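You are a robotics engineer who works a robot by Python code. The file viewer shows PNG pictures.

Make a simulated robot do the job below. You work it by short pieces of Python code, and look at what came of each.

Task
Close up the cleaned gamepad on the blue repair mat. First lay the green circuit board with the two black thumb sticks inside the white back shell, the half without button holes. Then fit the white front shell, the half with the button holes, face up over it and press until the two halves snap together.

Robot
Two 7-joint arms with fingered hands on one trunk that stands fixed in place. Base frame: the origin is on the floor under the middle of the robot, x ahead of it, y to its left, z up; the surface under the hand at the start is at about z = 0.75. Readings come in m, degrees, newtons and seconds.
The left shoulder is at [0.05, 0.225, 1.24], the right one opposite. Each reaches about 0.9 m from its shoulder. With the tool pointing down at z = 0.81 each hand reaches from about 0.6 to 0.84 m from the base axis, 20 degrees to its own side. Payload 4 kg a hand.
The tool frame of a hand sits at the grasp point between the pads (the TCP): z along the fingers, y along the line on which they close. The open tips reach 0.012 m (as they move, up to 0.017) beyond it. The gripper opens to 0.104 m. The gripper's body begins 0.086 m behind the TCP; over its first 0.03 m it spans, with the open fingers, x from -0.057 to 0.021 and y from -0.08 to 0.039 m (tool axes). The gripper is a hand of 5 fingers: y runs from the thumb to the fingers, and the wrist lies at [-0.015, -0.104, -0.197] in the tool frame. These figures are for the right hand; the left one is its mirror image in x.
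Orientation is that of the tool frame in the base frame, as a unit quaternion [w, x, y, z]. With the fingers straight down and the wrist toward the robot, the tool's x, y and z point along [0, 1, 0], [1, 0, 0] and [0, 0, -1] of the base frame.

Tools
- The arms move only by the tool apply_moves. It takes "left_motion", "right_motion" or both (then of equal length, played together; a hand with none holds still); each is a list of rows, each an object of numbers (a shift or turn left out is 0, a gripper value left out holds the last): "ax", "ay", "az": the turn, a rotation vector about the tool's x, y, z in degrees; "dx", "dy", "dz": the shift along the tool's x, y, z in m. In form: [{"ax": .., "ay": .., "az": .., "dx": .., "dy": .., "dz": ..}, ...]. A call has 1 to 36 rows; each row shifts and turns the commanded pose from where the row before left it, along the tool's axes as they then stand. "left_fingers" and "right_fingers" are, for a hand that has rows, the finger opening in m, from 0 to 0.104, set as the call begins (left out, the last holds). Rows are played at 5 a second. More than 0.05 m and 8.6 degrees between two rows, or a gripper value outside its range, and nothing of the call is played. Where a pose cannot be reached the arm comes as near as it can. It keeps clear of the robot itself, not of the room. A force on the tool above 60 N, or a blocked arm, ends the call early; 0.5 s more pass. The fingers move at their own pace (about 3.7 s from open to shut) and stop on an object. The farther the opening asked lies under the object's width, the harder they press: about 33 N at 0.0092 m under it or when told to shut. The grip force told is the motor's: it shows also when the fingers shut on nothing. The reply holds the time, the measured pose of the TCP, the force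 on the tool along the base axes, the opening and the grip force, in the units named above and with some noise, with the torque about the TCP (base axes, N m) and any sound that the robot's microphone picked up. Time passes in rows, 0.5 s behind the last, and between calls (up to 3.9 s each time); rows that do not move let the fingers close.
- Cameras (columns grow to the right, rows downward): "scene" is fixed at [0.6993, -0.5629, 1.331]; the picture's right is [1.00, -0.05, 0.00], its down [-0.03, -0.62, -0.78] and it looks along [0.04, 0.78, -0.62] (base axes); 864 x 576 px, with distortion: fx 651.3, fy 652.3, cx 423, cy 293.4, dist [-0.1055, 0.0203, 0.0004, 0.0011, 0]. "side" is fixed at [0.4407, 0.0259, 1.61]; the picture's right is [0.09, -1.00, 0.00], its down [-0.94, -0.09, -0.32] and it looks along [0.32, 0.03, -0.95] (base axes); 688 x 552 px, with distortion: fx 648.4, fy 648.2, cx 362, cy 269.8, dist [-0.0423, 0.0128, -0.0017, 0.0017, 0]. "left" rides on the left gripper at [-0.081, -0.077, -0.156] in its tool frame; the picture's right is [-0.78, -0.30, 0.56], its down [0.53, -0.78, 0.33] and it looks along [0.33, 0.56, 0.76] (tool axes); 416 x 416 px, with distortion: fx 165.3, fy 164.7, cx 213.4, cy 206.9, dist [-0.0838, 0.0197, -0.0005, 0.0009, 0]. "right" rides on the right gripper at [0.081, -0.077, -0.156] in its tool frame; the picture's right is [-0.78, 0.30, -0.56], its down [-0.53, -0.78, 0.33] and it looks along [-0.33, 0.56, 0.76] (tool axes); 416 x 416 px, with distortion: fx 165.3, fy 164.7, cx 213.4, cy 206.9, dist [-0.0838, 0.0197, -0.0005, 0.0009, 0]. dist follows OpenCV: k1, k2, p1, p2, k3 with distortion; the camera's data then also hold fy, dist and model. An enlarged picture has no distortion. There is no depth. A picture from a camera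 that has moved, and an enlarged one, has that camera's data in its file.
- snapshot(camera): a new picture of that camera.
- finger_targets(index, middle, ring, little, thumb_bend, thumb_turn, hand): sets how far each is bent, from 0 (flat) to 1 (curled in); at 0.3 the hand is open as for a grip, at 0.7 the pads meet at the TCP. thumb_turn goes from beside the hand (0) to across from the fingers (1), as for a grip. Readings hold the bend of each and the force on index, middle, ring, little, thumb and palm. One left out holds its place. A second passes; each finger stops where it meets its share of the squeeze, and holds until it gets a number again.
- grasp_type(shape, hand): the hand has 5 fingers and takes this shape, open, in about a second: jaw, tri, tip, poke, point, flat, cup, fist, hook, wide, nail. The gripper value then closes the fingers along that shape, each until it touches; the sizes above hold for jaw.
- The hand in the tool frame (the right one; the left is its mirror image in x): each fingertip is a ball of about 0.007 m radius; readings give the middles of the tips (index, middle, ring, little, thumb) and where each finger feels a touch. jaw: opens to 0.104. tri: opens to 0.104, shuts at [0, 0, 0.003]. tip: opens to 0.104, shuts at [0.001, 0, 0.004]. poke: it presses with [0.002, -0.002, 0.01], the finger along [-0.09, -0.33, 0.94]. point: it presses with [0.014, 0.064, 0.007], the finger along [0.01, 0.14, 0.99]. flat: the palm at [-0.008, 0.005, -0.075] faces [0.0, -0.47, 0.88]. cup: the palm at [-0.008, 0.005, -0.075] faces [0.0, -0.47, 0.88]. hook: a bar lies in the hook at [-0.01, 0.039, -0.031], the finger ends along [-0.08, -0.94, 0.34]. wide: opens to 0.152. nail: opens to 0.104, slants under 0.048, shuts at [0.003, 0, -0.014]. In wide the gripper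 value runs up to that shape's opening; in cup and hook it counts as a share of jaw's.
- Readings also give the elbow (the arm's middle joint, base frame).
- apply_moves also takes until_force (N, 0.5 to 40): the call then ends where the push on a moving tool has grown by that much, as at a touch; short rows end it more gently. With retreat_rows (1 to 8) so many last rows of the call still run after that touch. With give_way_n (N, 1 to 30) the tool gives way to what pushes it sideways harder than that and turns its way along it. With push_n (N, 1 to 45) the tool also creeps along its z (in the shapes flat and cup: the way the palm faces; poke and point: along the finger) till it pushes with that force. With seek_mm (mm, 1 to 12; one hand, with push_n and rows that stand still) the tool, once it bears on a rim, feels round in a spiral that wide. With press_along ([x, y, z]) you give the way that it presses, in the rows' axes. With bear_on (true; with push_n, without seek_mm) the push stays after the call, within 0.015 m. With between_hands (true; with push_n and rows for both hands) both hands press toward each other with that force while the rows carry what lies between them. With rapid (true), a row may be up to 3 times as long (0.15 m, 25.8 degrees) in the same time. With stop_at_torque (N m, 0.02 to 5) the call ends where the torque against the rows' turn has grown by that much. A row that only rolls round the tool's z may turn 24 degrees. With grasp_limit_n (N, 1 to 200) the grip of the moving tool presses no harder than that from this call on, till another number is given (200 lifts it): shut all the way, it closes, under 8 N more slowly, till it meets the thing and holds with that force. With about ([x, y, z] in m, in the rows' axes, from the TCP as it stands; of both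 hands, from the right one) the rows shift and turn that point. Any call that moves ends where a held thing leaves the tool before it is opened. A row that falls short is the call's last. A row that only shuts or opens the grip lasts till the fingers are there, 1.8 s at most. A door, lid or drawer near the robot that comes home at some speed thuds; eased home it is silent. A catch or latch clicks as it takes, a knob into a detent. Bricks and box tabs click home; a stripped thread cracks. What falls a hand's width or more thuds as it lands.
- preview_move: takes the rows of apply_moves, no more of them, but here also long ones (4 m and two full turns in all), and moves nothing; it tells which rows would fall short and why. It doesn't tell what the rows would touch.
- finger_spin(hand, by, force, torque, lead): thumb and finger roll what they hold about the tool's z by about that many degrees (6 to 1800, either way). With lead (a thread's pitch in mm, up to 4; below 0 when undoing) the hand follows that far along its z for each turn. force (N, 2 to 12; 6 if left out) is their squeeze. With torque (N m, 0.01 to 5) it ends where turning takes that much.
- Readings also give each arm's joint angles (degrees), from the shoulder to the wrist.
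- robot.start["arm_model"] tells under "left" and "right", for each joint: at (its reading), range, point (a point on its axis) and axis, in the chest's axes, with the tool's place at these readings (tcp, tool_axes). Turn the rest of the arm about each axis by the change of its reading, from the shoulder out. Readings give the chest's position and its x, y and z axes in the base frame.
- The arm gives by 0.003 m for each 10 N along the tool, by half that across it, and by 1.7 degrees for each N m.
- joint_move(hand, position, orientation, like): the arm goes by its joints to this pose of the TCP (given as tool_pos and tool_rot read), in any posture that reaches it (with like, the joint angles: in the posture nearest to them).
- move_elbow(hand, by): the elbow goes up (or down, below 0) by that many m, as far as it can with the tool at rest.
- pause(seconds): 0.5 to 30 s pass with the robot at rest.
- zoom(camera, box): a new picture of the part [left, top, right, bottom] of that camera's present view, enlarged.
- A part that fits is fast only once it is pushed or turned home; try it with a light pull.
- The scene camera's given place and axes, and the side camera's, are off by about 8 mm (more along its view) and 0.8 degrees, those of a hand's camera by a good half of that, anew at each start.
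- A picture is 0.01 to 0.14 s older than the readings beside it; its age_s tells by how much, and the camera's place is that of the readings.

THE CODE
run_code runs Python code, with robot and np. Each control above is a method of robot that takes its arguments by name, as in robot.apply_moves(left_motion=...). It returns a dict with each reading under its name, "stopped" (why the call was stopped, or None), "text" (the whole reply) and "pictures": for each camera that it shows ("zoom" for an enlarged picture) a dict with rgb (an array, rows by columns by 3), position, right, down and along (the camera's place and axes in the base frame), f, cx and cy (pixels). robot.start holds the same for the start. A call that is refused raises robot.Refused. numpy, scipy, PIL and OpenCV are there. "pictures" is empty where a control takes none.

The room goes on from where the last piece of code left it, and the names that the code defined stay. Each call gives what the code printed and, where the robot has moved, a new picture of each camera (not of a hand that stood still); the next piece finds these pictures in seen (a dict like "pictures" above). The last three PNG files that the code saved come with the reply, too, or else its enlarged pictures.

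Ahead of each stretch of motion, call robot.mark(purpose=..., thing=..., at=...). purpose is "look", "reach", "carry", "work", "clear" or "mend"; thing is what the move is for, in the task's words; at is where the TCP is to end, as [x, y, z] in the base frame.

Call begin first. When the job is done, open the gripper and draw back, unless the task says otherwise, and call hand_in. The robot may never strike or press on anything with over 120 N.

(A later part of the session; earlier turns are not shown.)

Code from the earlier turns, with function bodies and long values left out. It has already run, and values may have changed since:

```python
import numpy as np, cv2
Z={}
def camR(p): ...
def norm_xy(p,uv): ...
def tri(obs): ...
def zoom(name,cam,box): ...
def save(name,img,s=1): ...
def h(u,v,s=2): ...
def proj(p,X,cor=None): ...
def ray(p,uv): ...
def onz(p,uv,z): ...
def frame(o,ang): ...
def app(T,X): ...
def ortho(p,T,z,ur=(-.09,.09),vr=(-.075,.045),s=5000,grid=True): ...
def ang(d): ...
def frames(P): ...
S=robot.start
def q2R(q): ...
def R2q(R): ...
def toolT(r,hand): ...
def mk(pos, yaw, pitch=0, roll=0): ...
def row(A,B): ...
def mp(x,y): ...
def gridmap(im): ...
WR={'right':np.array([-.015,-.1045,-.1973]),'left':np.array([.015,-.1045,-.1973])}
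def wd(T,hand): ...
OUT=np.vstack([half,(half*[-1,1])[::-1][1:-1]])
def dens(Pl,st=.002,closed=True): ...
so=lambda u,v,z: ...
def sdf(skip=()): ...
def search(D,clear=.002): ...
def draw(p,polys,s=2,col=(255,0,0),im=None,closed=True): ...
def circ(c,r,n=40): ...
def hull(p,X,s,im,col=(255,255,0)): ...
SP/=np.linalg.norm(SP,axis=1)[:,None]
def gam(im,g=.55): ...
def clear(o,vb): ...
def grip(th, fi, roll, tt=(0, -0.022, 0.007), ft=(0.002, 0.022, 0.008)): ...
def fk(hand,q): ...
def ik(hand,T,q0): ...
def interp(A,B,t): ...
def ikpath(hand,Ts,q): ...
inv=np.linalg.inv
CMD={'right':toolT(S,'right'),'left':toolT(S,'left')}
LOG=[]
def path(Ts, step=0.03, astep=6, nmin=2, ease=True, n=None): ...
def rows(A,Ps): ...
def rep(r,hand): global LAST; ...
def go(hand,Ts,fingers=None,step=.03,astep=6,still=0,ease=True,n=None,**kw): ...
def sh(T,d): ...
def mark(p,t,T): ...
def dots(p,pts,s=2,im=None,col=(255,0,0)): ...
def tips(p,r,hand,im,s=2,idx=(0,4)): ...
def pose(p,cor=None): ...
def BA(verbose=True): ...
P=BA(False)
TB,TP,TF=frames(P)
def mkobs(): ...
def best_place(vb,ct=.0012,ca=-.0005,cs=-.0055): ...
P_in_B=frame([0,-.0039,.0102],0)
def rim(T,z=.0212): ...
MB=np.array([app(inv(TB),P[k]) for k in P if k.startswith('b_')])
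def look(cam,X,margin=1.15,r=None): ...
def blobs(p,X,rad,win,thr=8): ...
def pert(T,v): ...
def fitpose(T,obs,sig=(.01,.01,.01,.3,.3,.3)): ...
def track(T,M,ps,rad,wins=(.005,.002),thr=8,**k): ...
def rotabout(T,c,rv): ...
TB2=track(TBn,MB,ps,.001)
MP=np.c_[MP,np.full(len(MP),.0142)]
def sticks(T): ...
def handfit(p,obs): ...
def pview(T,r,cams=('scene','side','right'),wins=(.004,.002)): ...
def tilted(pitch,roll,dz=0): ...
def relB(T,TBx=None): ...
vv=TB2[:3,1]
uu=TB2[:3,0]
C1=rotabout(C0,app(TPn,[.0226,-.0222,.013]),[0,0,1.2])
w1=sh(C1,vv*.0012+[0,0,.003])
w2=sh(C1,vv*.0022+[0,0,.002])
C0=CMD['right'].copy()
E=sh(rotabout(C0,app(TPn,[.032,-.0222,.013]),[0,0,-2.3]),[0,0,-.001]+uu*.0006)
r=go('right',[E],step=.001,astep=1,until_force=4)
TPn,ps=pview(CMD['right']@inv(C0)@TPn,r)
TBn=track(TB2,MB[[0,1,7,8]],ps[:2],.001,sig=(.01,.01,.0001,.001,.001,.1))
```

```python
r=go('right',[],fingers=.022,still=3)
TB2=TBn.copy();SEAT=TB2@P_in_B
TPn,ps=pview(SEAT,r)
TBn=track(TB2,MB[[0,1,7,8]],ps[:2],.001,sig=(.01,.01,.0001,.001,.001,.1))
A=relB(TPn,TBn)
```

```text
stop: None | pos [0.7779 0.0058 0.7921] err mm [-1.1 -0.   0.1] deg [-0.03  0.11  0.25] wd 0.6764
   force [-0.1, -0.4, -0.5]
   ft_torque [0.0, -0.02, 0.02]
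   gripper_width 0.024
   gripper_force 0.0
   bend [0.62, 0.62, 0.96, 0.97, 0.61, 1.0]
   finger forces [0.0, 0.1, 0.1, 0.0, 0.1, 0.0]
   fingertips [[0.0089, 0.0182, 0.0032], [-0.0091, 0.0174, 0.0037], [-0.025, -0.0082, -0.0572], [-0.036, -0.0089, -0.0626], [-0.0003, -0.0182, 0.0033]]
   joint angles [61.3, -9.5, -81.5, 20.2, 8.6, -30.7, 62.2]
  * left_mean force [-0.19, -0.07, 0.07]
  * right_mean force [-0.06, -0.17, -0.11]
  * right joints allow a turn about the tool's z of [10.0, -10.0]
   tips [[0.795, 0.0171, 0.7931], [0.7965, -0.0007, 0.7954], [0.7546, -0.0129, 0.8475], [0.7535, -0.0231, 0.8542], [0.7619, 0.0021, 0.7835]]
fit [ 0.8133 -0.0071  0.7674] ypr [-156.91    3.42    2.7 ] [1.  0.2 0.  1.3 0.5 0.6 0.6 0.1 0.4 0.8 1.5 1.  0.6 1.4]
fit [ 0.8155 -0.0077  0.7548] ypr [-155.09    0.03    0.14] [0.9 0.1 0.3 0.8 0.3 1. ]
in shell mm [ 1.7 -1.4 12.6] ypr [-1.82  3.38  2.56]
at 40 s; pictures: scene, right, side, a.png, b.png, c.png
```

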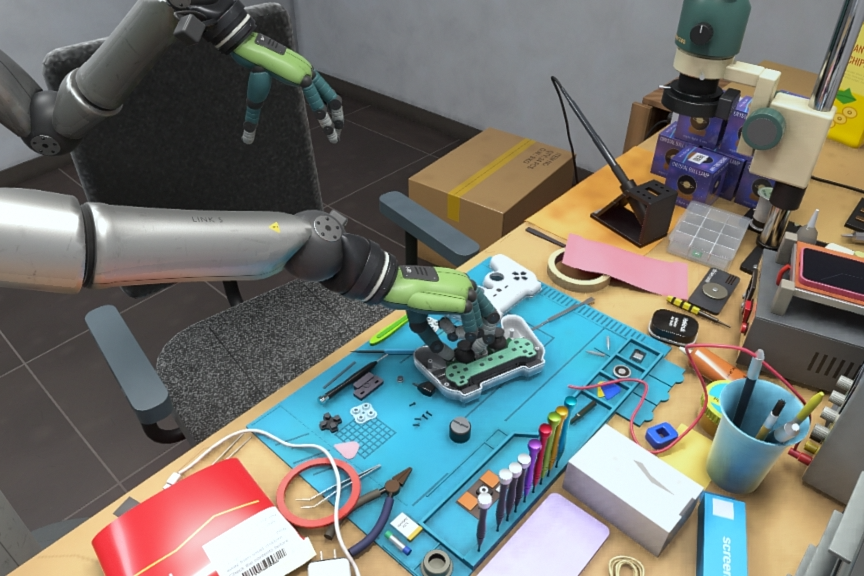

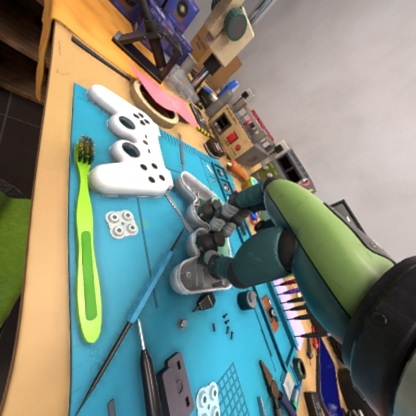

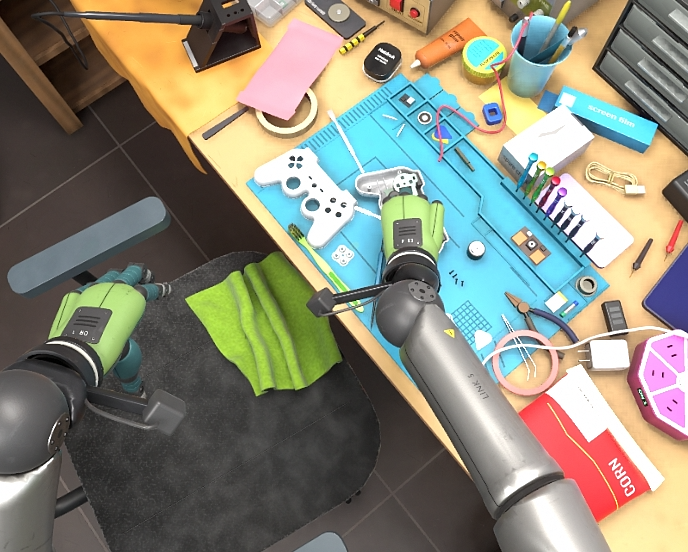

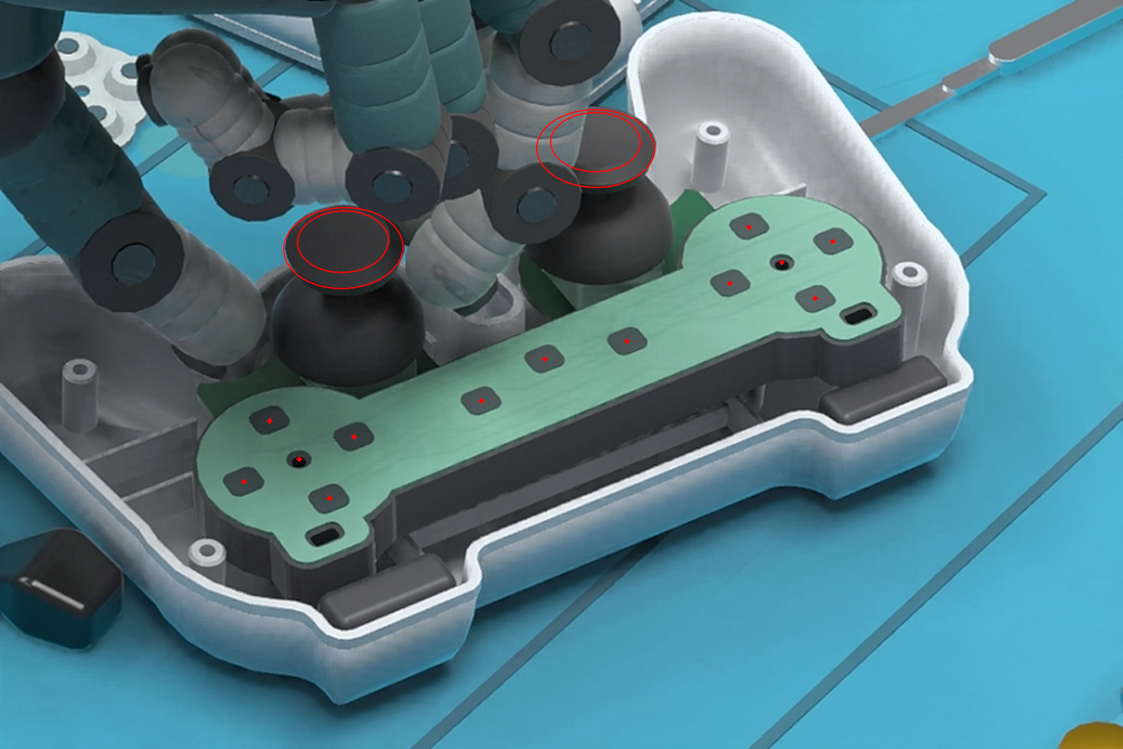

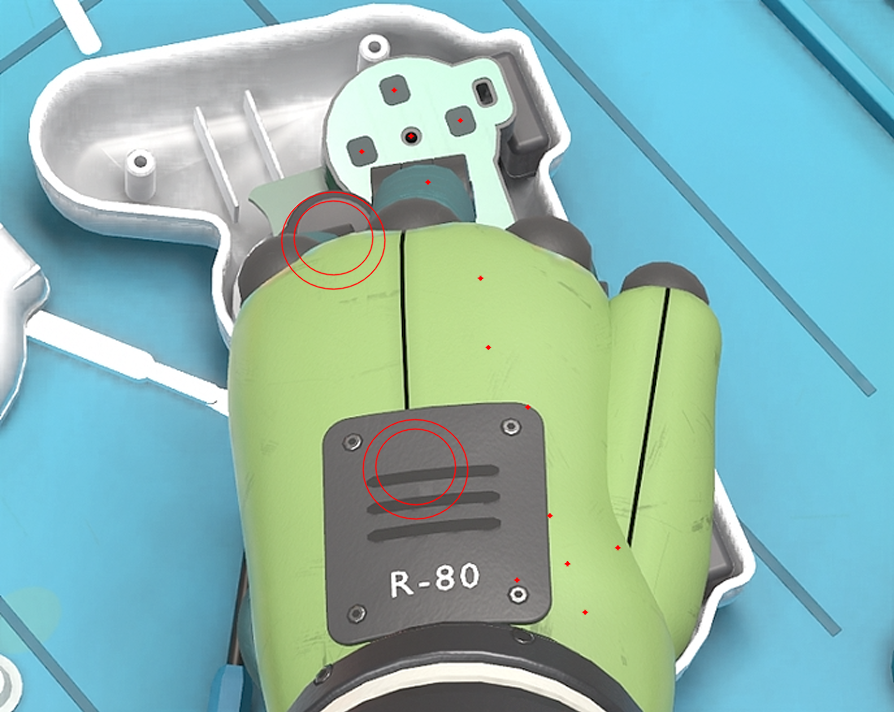

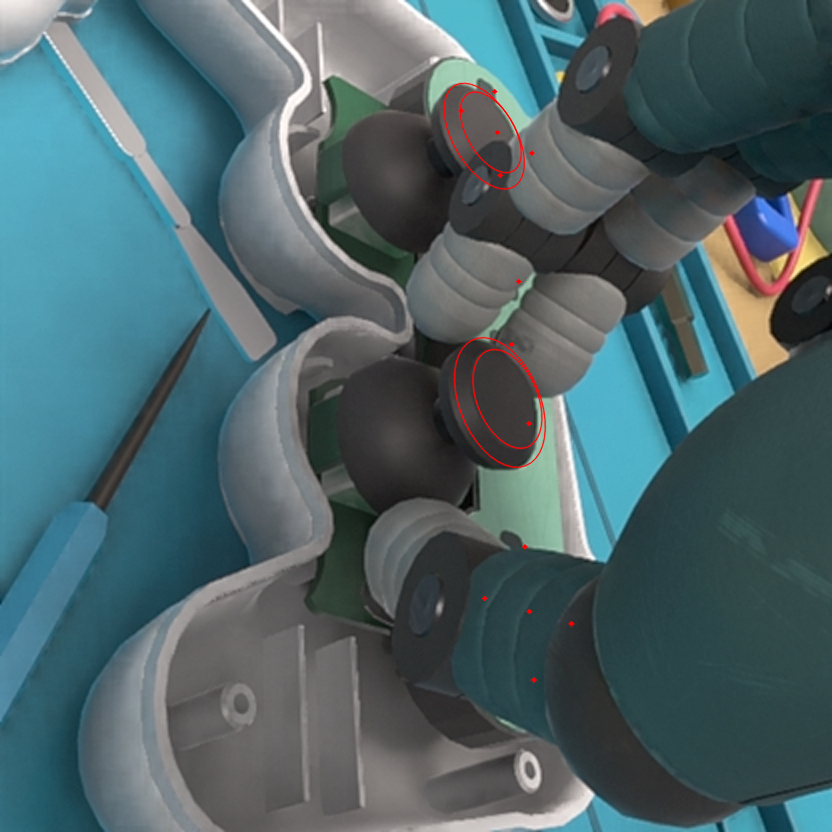

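```python
TB2=TBn.copy()
def at(tip,X,yaw,pitch,roll=0):
    T=mk([0,0,0],yaw,pitch,roll);T[:3,3]=np.array(X)-T[:3,:3]@np.array(tip);return T
tipP=np.array([.014,.063,0.])
for pit in(4,8,12): print([round(wd(at(tipP,app(TB2,[-.005,.016,.027]),y,pit),'right'),4) for y in(0,5,10)])
N0=at(tipP,app(TB2,[-.005,.0225,.040]),5,9)
mark('mend','green circuit board',N0)
U=sh(CMD['right'],[-.001,0,.018]);U2=sh(interp(U,N0,.6),[0,0,.022])
r=go('right',[U,U2],fingers=.034,step=.012,astep=5)
r=robot.grasp_type(shape='point',hand='right');rep(r,'right')
TPn,ps=pview(TPn,r);A=relB(TPn,TB2)
print(app(inv(TB2)@N0,r['right_fingertips']))
```

```text
[np.float64(0.6788), np.float64(0.6778), np.float64(0.6784)]
[np.float64(0.6734), np.float64(0.6721), np.float64(0.6725)]
[np.float64(0.6695), np.float64(0.6679), np.float64(0.6682)]
stop: None | pos [ 0.7719 -0.0243  0.8175] err mm [-0.5  0.6  0.5] deg [0.17 0.23 0.35] wd 0.6568
   force [0.5, 0.4, 0.0]
   ft_torque [0.02, 0.03, -0.03]
   gripper_width 0.0353
   gripper_force 0.0
   bend [0.58, 0.57, 0.95, 0.96, 0.56, 1.0]
   finger forces [0.1, 0.0, 0.0, 0.1, 0.0, 0.0]
   fingertips [[0.0075, 0.0242, 0.0043], [-0.0088, 0.0239, 0.0039], [-0.0256, -0.0082, -0.0556], [-0.0374, -0.0078, -0.0625], [0.0003, -0.0248, 0.0031]]
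   joint angles [62.1, 1.5, -76.2, 37.2, 21.3, -38.4, 52.6]
  * right joints allow a turn about the tool's z of [30.0, -20.0]
   tips [[0.7955, -0.0141, 0.818], [0.7969, -0.0303, 0.8194], [0.7545, -0.0485, 0.8716], [0.7546, -0.0599, 0.8792], [0.7485, -0.0271, 0.8091]]
stop: None | pos [ 0.772  -0.0247  0.8174] err mm [-0.4  0.2  0.4] deg [0.01 0.06 0.33] wd 0.6566
   force [-0.6, 0.0, -0.5]
   ft_torque [-0.01, 0.01, -0.02]
   gripper_width 0.0001
   gripper_force 0.0
   bend [0.28, 0.97, 0.98, 0.95, 0.97, 0.59]
   finger forces [0.1, 0.0, 0.0, 0.1, 0.1, 0.0]
   fingertips [[0.0141, 0.0644, -0.0014], [-0.0108, -0.0084, -0.0536], [-0.0248, -0.0105, -0.0595], [-0.0364, -0.0099, -0.0591], [0.0186, 0.0329, -0.0258]]
   joint angles [62.1, 1.5, -76.2, 37.2, 21.2, -38.4, 52.6]
   tips [[0.8326, -0.0029, 0.8318], [0.7531, -0.0342, 0.8685], [0.7512, -0.0481, 0.8747], [0.7531, -0.0595, 0.8753], [0.7961, -0.0012, 0.8484]]
fit [ 0.8133 -0.0073  0.7674] ypr [-156.96    3.52    2.99] [1.1 0.1 0.1 1.5 0.4 0.1 0.2 0.1 0.5 0.7 1.5 7.  0.8 0.9 1.  0.6]
in shell mm [ 1.7 -1.3 12.6] ypr [-1.87  3.49  2.85]
[[-0.0061  0.0228  0.0416]
 [ 0.0776  0.0191  0.0818]
 [ 0.0852  0.0312  0.0873]
 [ 0.0885  0.0423  0.087 ]
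 [ 0.0252  0.0067  0.0608]]
at 43 s; pictures: scene, right, side, a.png, b.png, c.png
```

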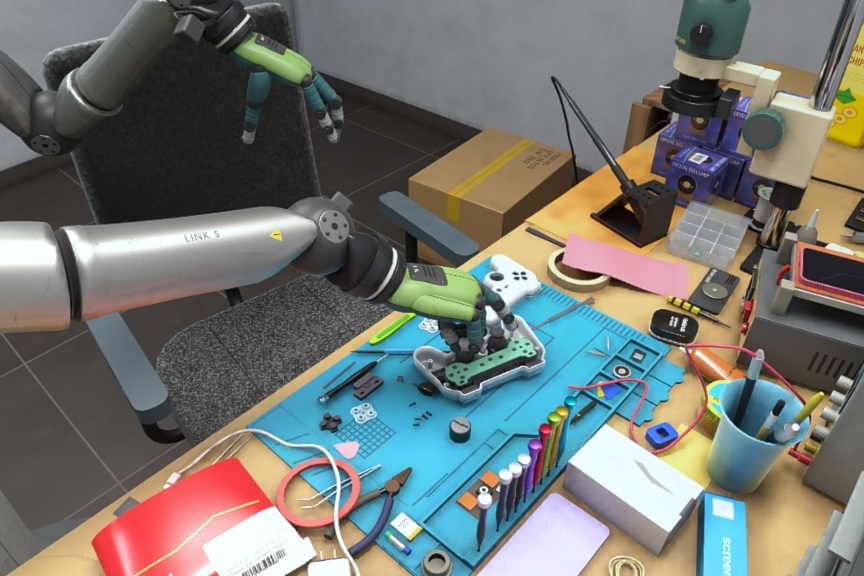

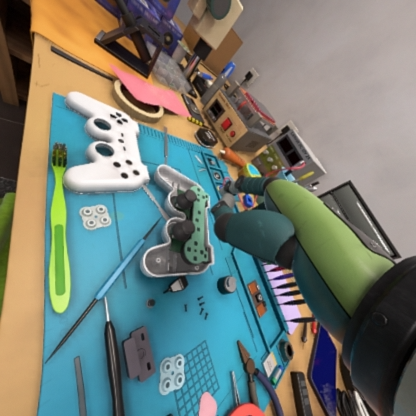

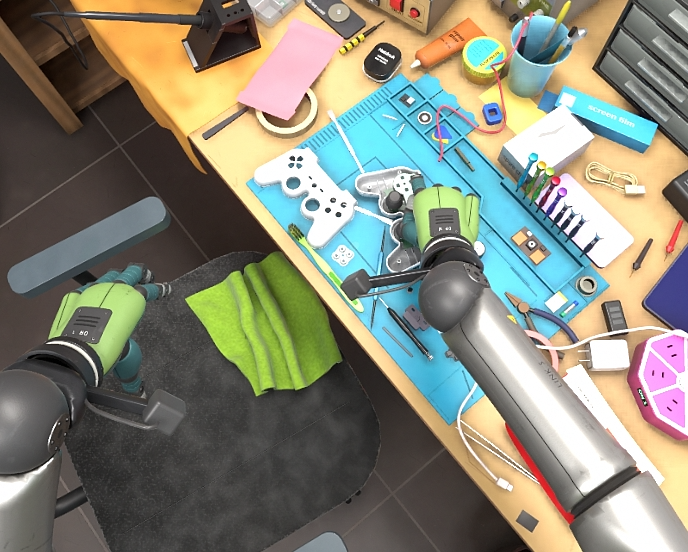

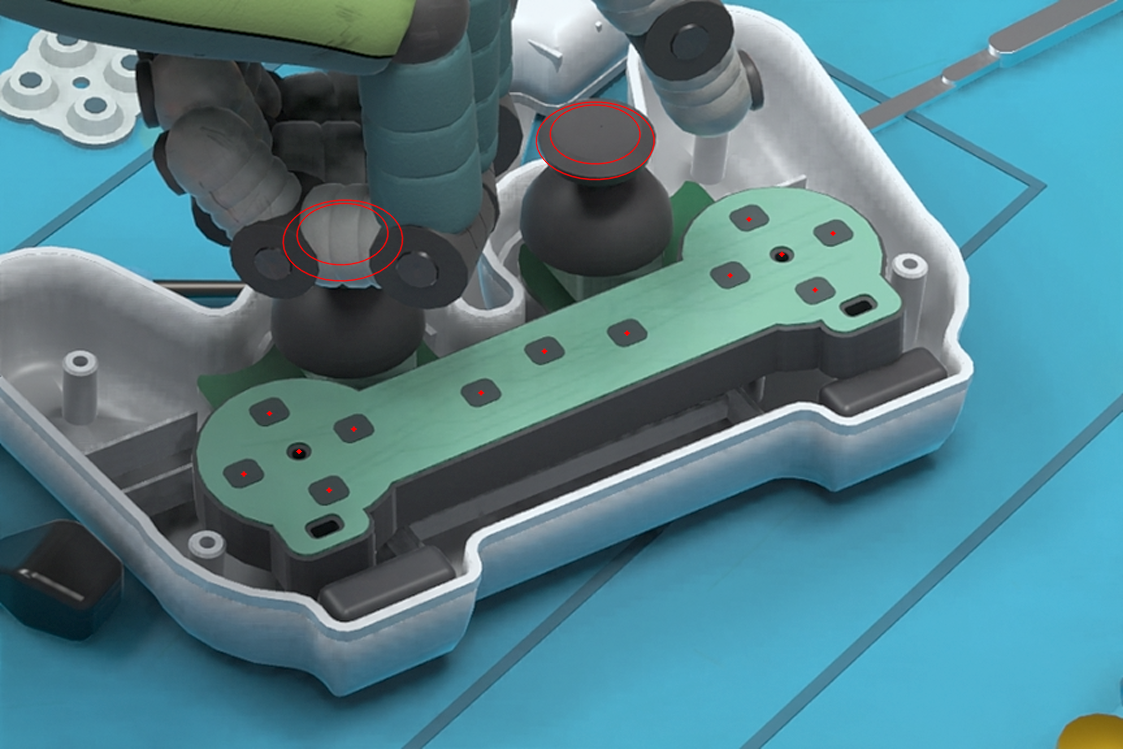

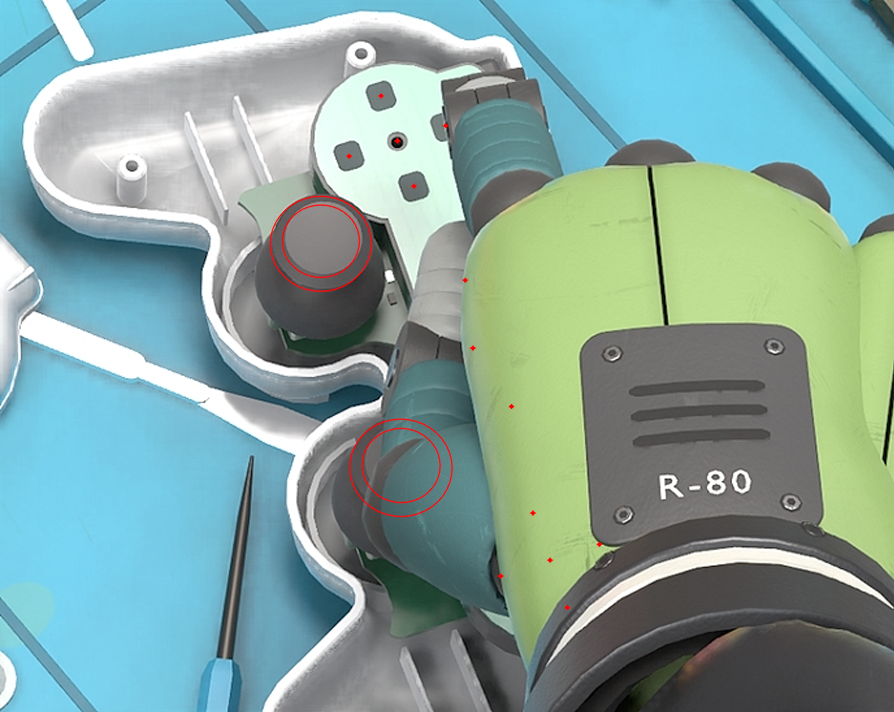

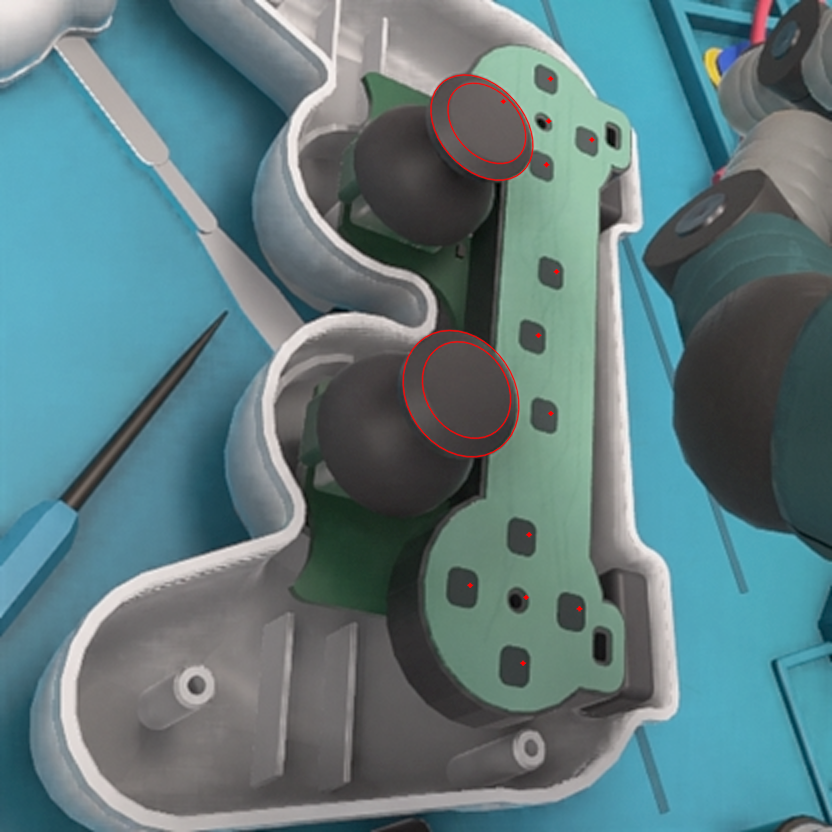

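```python
tipP=np.array([.014,.0638,-.0008])
def PT_(u,v,z,yaw=5,pit=9): return at(tipP,app(TB2,np.array([u,v,z])/1000),yaw,pit)
N0=PT_(-3,22.5,33)
r=go('right',[PT_(-3,22,50),N0],step=.012,astep=4,until_force=4)
X=app(toolT(r,'right'),tipP);print(app(inv(TB2),X))
pc=look('scene',X+SP*.02);pr=look('right',X+SP*.025)
save('a',tips(pc,r,'right',draw(pc,[],1),1,(0,)));save('b',tips(pr,r,'right',dots(pr,app(TPn,MP)),2,(0,)))
```

```text
stop: None | pos [ 0.7665 -0.0469  0.7766] err mm [ 0.3 -0.7 -0.5] deg [-0.33 -0.02  0.26] wd 0.6678
   force [-0.8, 0.1, -0.4]
   ft_torque [-0.02, 0.01, 0.0]
   gripper_width 0.0001
   gripper_force 0.0
   bend [0.29, 1.0, 1.0, 1.0, 0.98, 0.87]
   finger forces [0.0, 0.0, 0.0, 0.1, 0.0, 0.0]
   fingertips [[0.0138, 0.0637, 0.0002], [-0.0099, -0.0068, -0.0569], [-0.025, -0.0101, -0.0638], [-0.0364, -0.0104, -0.067], [0.0178, 0.0306, -0.027]]
   joint angles [60.0, 0.6, -73.8, 29.7, 28.0, -32.7, 46.3]
  * right joints allow a turn about the tool's z of [20.0, -10.0]
   tips [[0.8279, -0.0273, 0.7863], [0.7518, -0.0579, 0.8318], [0.7489, -0.0733, 0.8382], [0.7491, -0.0847, 0.8414], [0.7907, -0.0266, 0.8079]]
[-0.0031  0.0229  0.0324]
at 45 s; pictures: scene, right, side, a.png, b.png
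```

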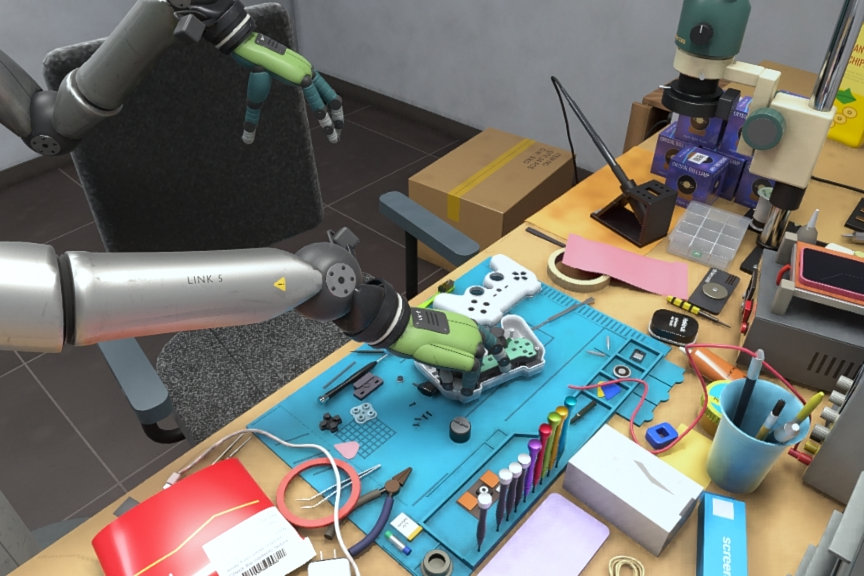

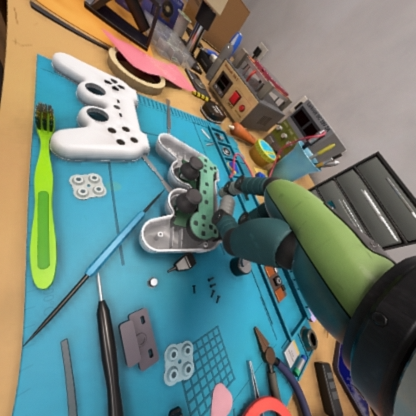

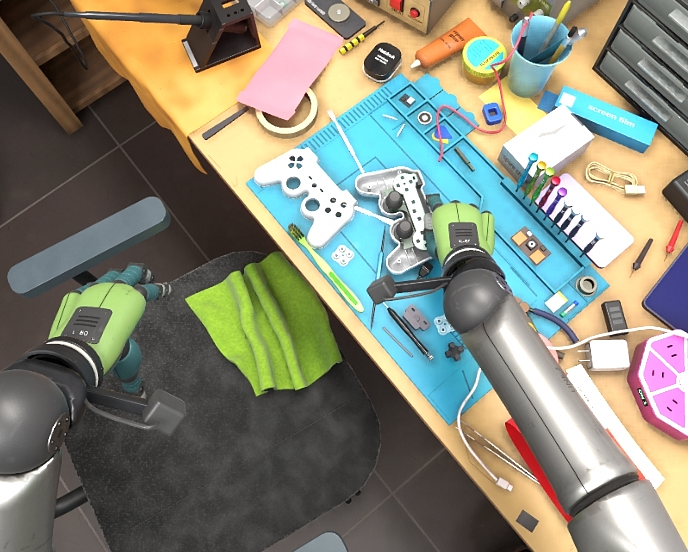

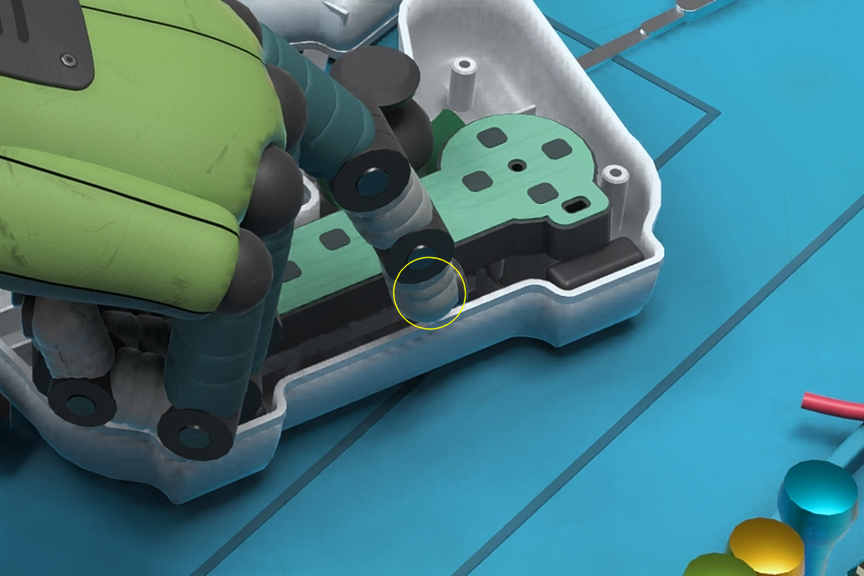

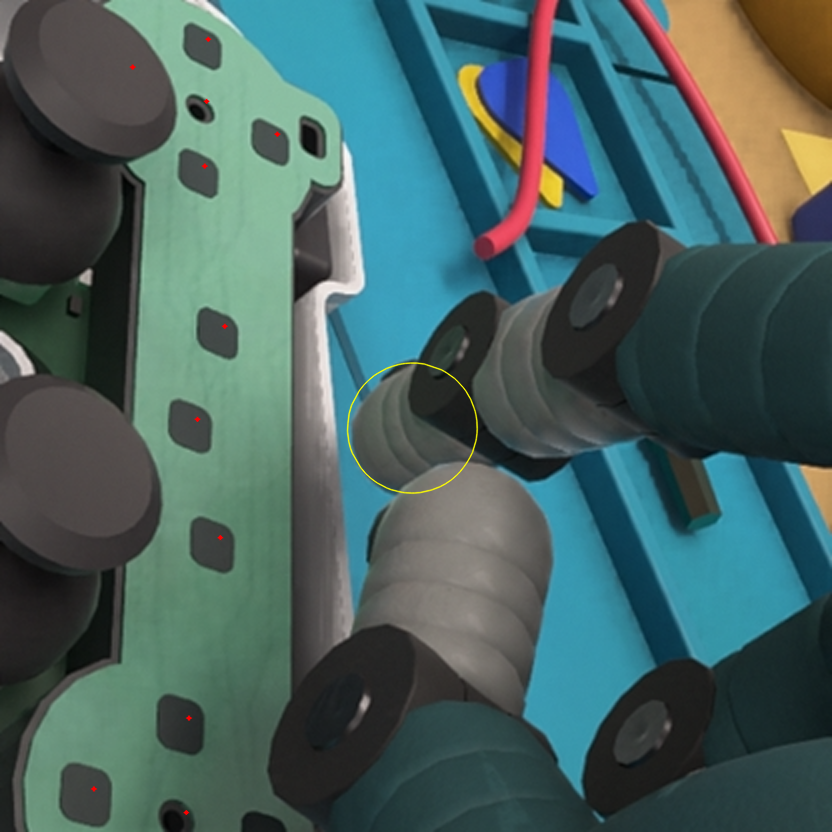

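```python
E=PT_(-3.5,15.0,27.3);print(wd(E,'right'));mark('mend','green circuit board',E)
r=go('right',[PT_(-2,19,28.6),E],step=.002,until_force=3)
TPn,ps=pview(interp(TPn,SEAT,.6),r)
TBn=track(TB2,MB[[0,1,7,8]],ps[:2],.001,sig=(.01,.01,.0001,.001,.001,.1))
A=relB(TPn,TBn)
```

```text
0.6690658485811177
stop: None | pos [ 0.764  -0.0389  0.7712] err mm [ 0.5  0.3 -0.2] deg [-0.33 -0.02  0.26] wd 0.6698
   force [1.1, -0.1, 0.4]
   ft_torque [0.02, 0.02, 0.01]
   gripper_width 0.0001
   gripper_force 0.1
   bend [0.29, 1.0, 1.0, 1.0, 0.98, 0.87]
   finger forces [0.0, 0.1, 0.1, 0.0, 0.0, 0.1]
   fingertips [[0.0138, 0.0637, 0.0002], [-0.0099, -0.0068, -0.0569], [-0.025, -0.0101, -0.0638], [-0.0364, -0.0104, -0.067], [0.0178, 0.0306, -0.027]]
   joint angles [59.7, -0.7, -73.9, 28.1, 27.2, -32.1, 47.0]
  * right joints allow a turn about the tool's z of [20.0, -10.0]
   tips [[0.8254, -0.0193, 0.7809], [0.7493, -0.0499, 0.8264], [0.7464, -0.0653, 0.8328], [0.7466, -0.0767, 0.836], [0.7882, -0.0186, 0.8025]]
fit [ 0.8134 -0.0048  0.7652] ypr [-156.     -0.34   -0.61] [1.1 0.2 0.1 1.6 0.6 0.2 2.6 0.6 0.6 0.3 0.8 0.6 0.8]
fit [ 0.8154 -0.0076  0.7548] ypr [-155.24    0.02    0.14] [0.6 0.3 0.5 1. ]
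in shell mm [ 0.6 -3.3 10.4] ypr [-0.75 -0.36 -0.75]
at 47 s; pictures: scene, right, side, a.png, b.png, c.png
```

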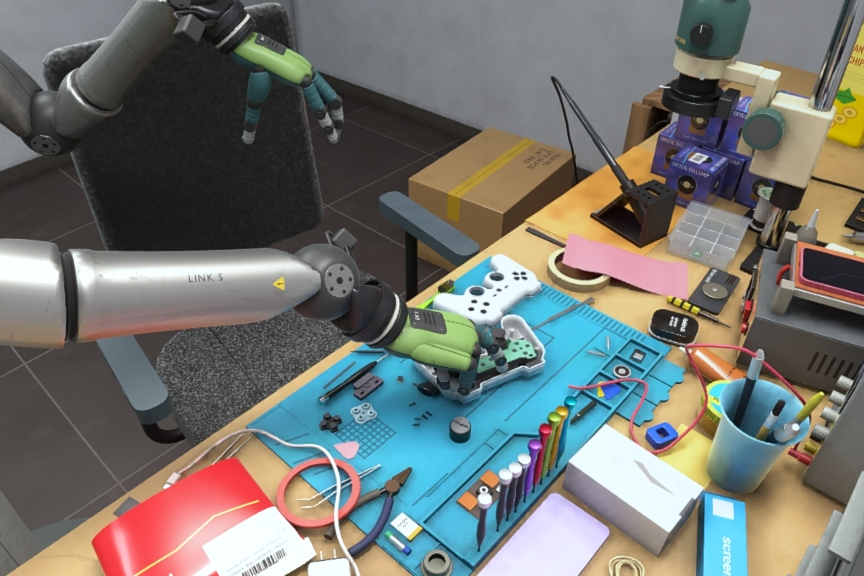

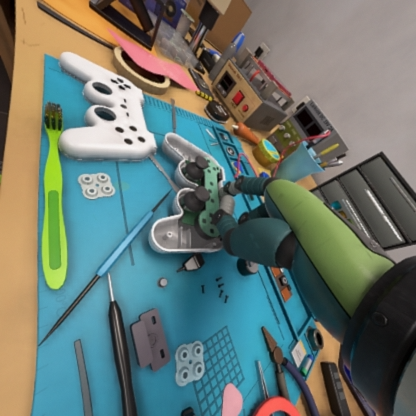

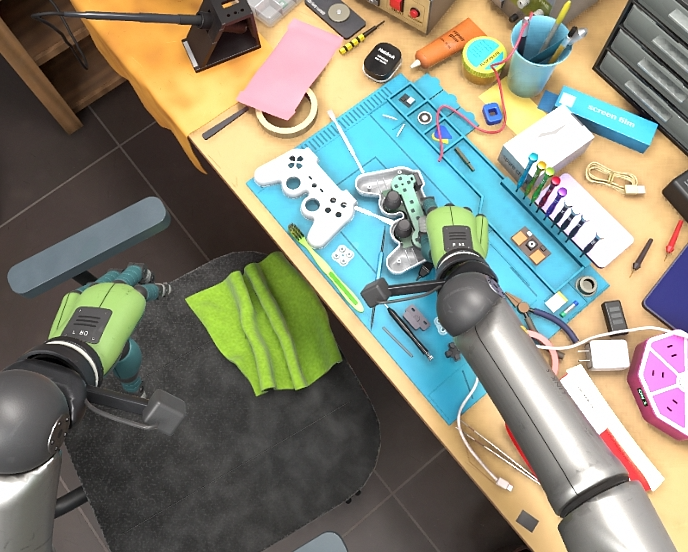

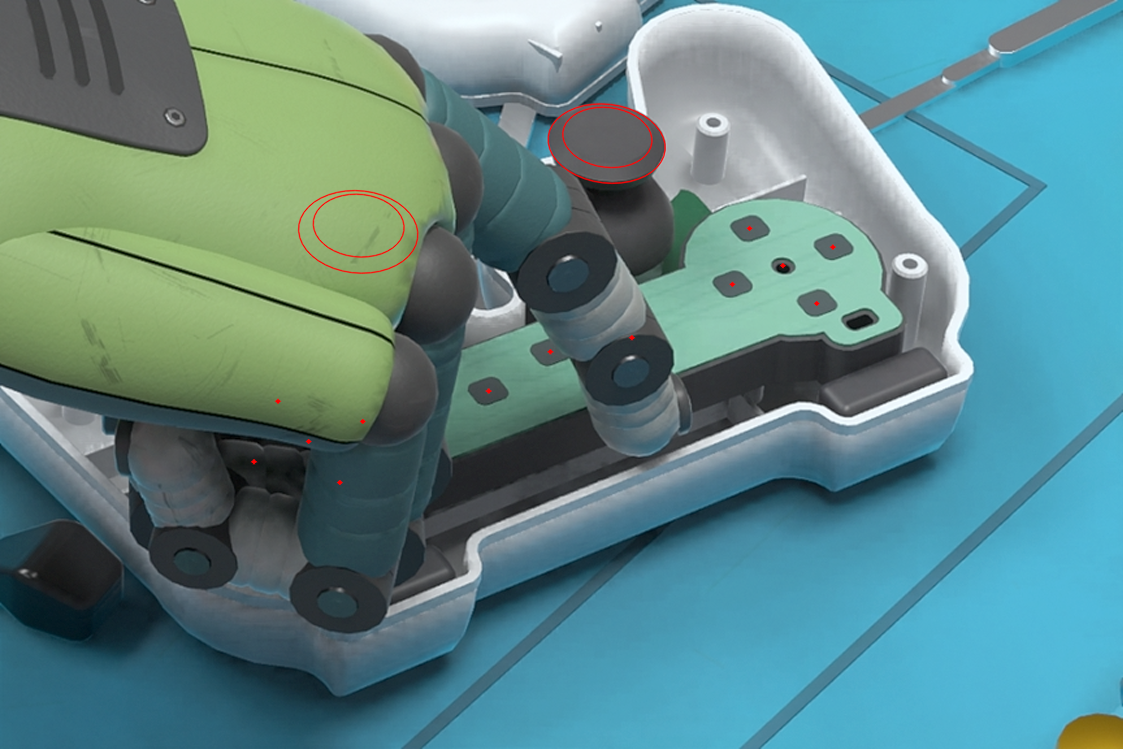

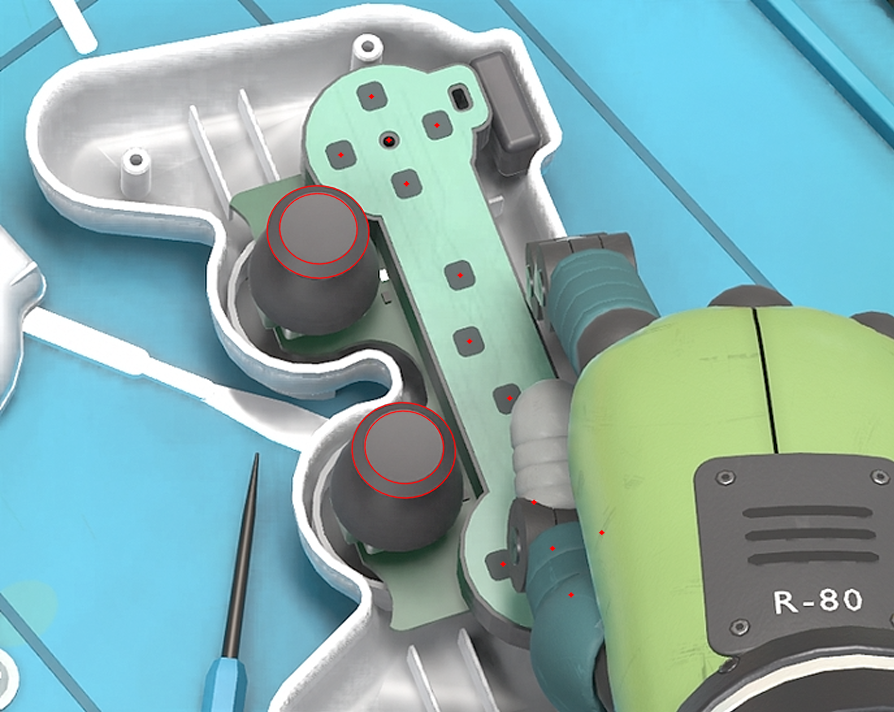

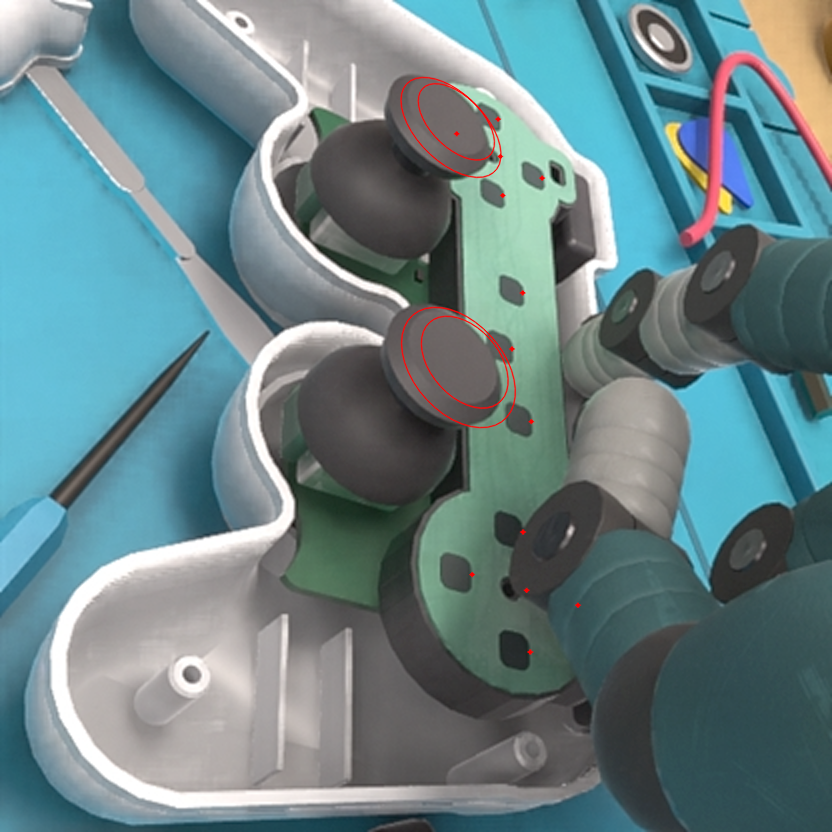

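```python
TB2=TBn.copy();TP2=TPn.copy()
fk_=['f_b1','f_b2','f_b3','f_b4','f_home','f_dp']
L=np.array([app(inv(TF),P[k]) for k in fk_]);co=np.linalg.lstsq(np.c_[np.ones(6),L[:,:2]],L[:,2],rcond=None)[0];print(co)
TF0=pert(TF,np.array([0,0,.0008,.006,-co[1],0]))
MF=np.array([app(inv(TF0),P[k]) for k in fk_]);print(np.round(MF*1000,1))
OUTF=OUT+[0,.0031]
def frim(T,z=0): return app(T,np.c_[OUTF,np.full(len(OUTF),z)])
def holes(T,z=.0152,rr=.0108): return [app(T,circ([u,-.0231,z],rr)) for u in(-.0225,.0227)]
GF=grip(app(TF,[.0845,-.0385,.0098]),app(TF,[.0403,-.048,.0098]),-28,(0,-.022,.0033),(0,.022,.0033))
FSEAT=TB2@frame([0,-.0031,.0212],0)
GS=FSEAT@inv(TF0)@GF
ikpath('left',[CMD['left'],sh(GF,[0,0,.04]),GF,sh(GF,[0,0,.05]),sh(GS,[0,0,.03]),GS],S['left_joint angles'])
print(GS[:3,3],app(GS,[-.081,-.077,-.156]),app(GS,WR['left']))
for n,k,s in(('a','cf',1.4),('b','sf',1.6),('c','r1c',2.5)): save(n,draw(Z[k],[frim(TF0),frim(TF0,.0025)]+holes(TF0),s))
```

```text
[0.0161 0.0094 0.0154]
[[ 36.    4.1  15.3]
 [ 51.1  11.2  15.4]
 [ 43.1 -11.   15.2]
 [ 58.2  -3.9  15.3]
 [  0.1  -1.9  15.4]
 [-46.8   0.1  15.3]]
 wd 0.6458 [ 44. -10.  -7.  44. -34. -54.  89.] [0.302  0.164  1.0046]
 wd 0.6633 [ 46.  -9.  -8.  33. -37. -47.  96.] [0.3108 0.1653 1.0141]
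 wd 0.6417 [ 43. -10.  -7.  46. -33. -55.  87.] [0.3011 0.1636 1.0037]
 wd 0.6288 [ 39. -14. -13.  52. -24. -52.  72.] [0.2767 0.1357 0.9885]
 wd 0.6416 [ 39. -14. -13.  46. -26. -47.  75.] [0.2791 0.1366 0.9904]
[0.7382 0.0096 0.7874] [ 0.6743 -0.0365  0.9624] [0.5899 0.0303 0.9537]
at 47 s; pictures: a.png, b.png, c.png
```

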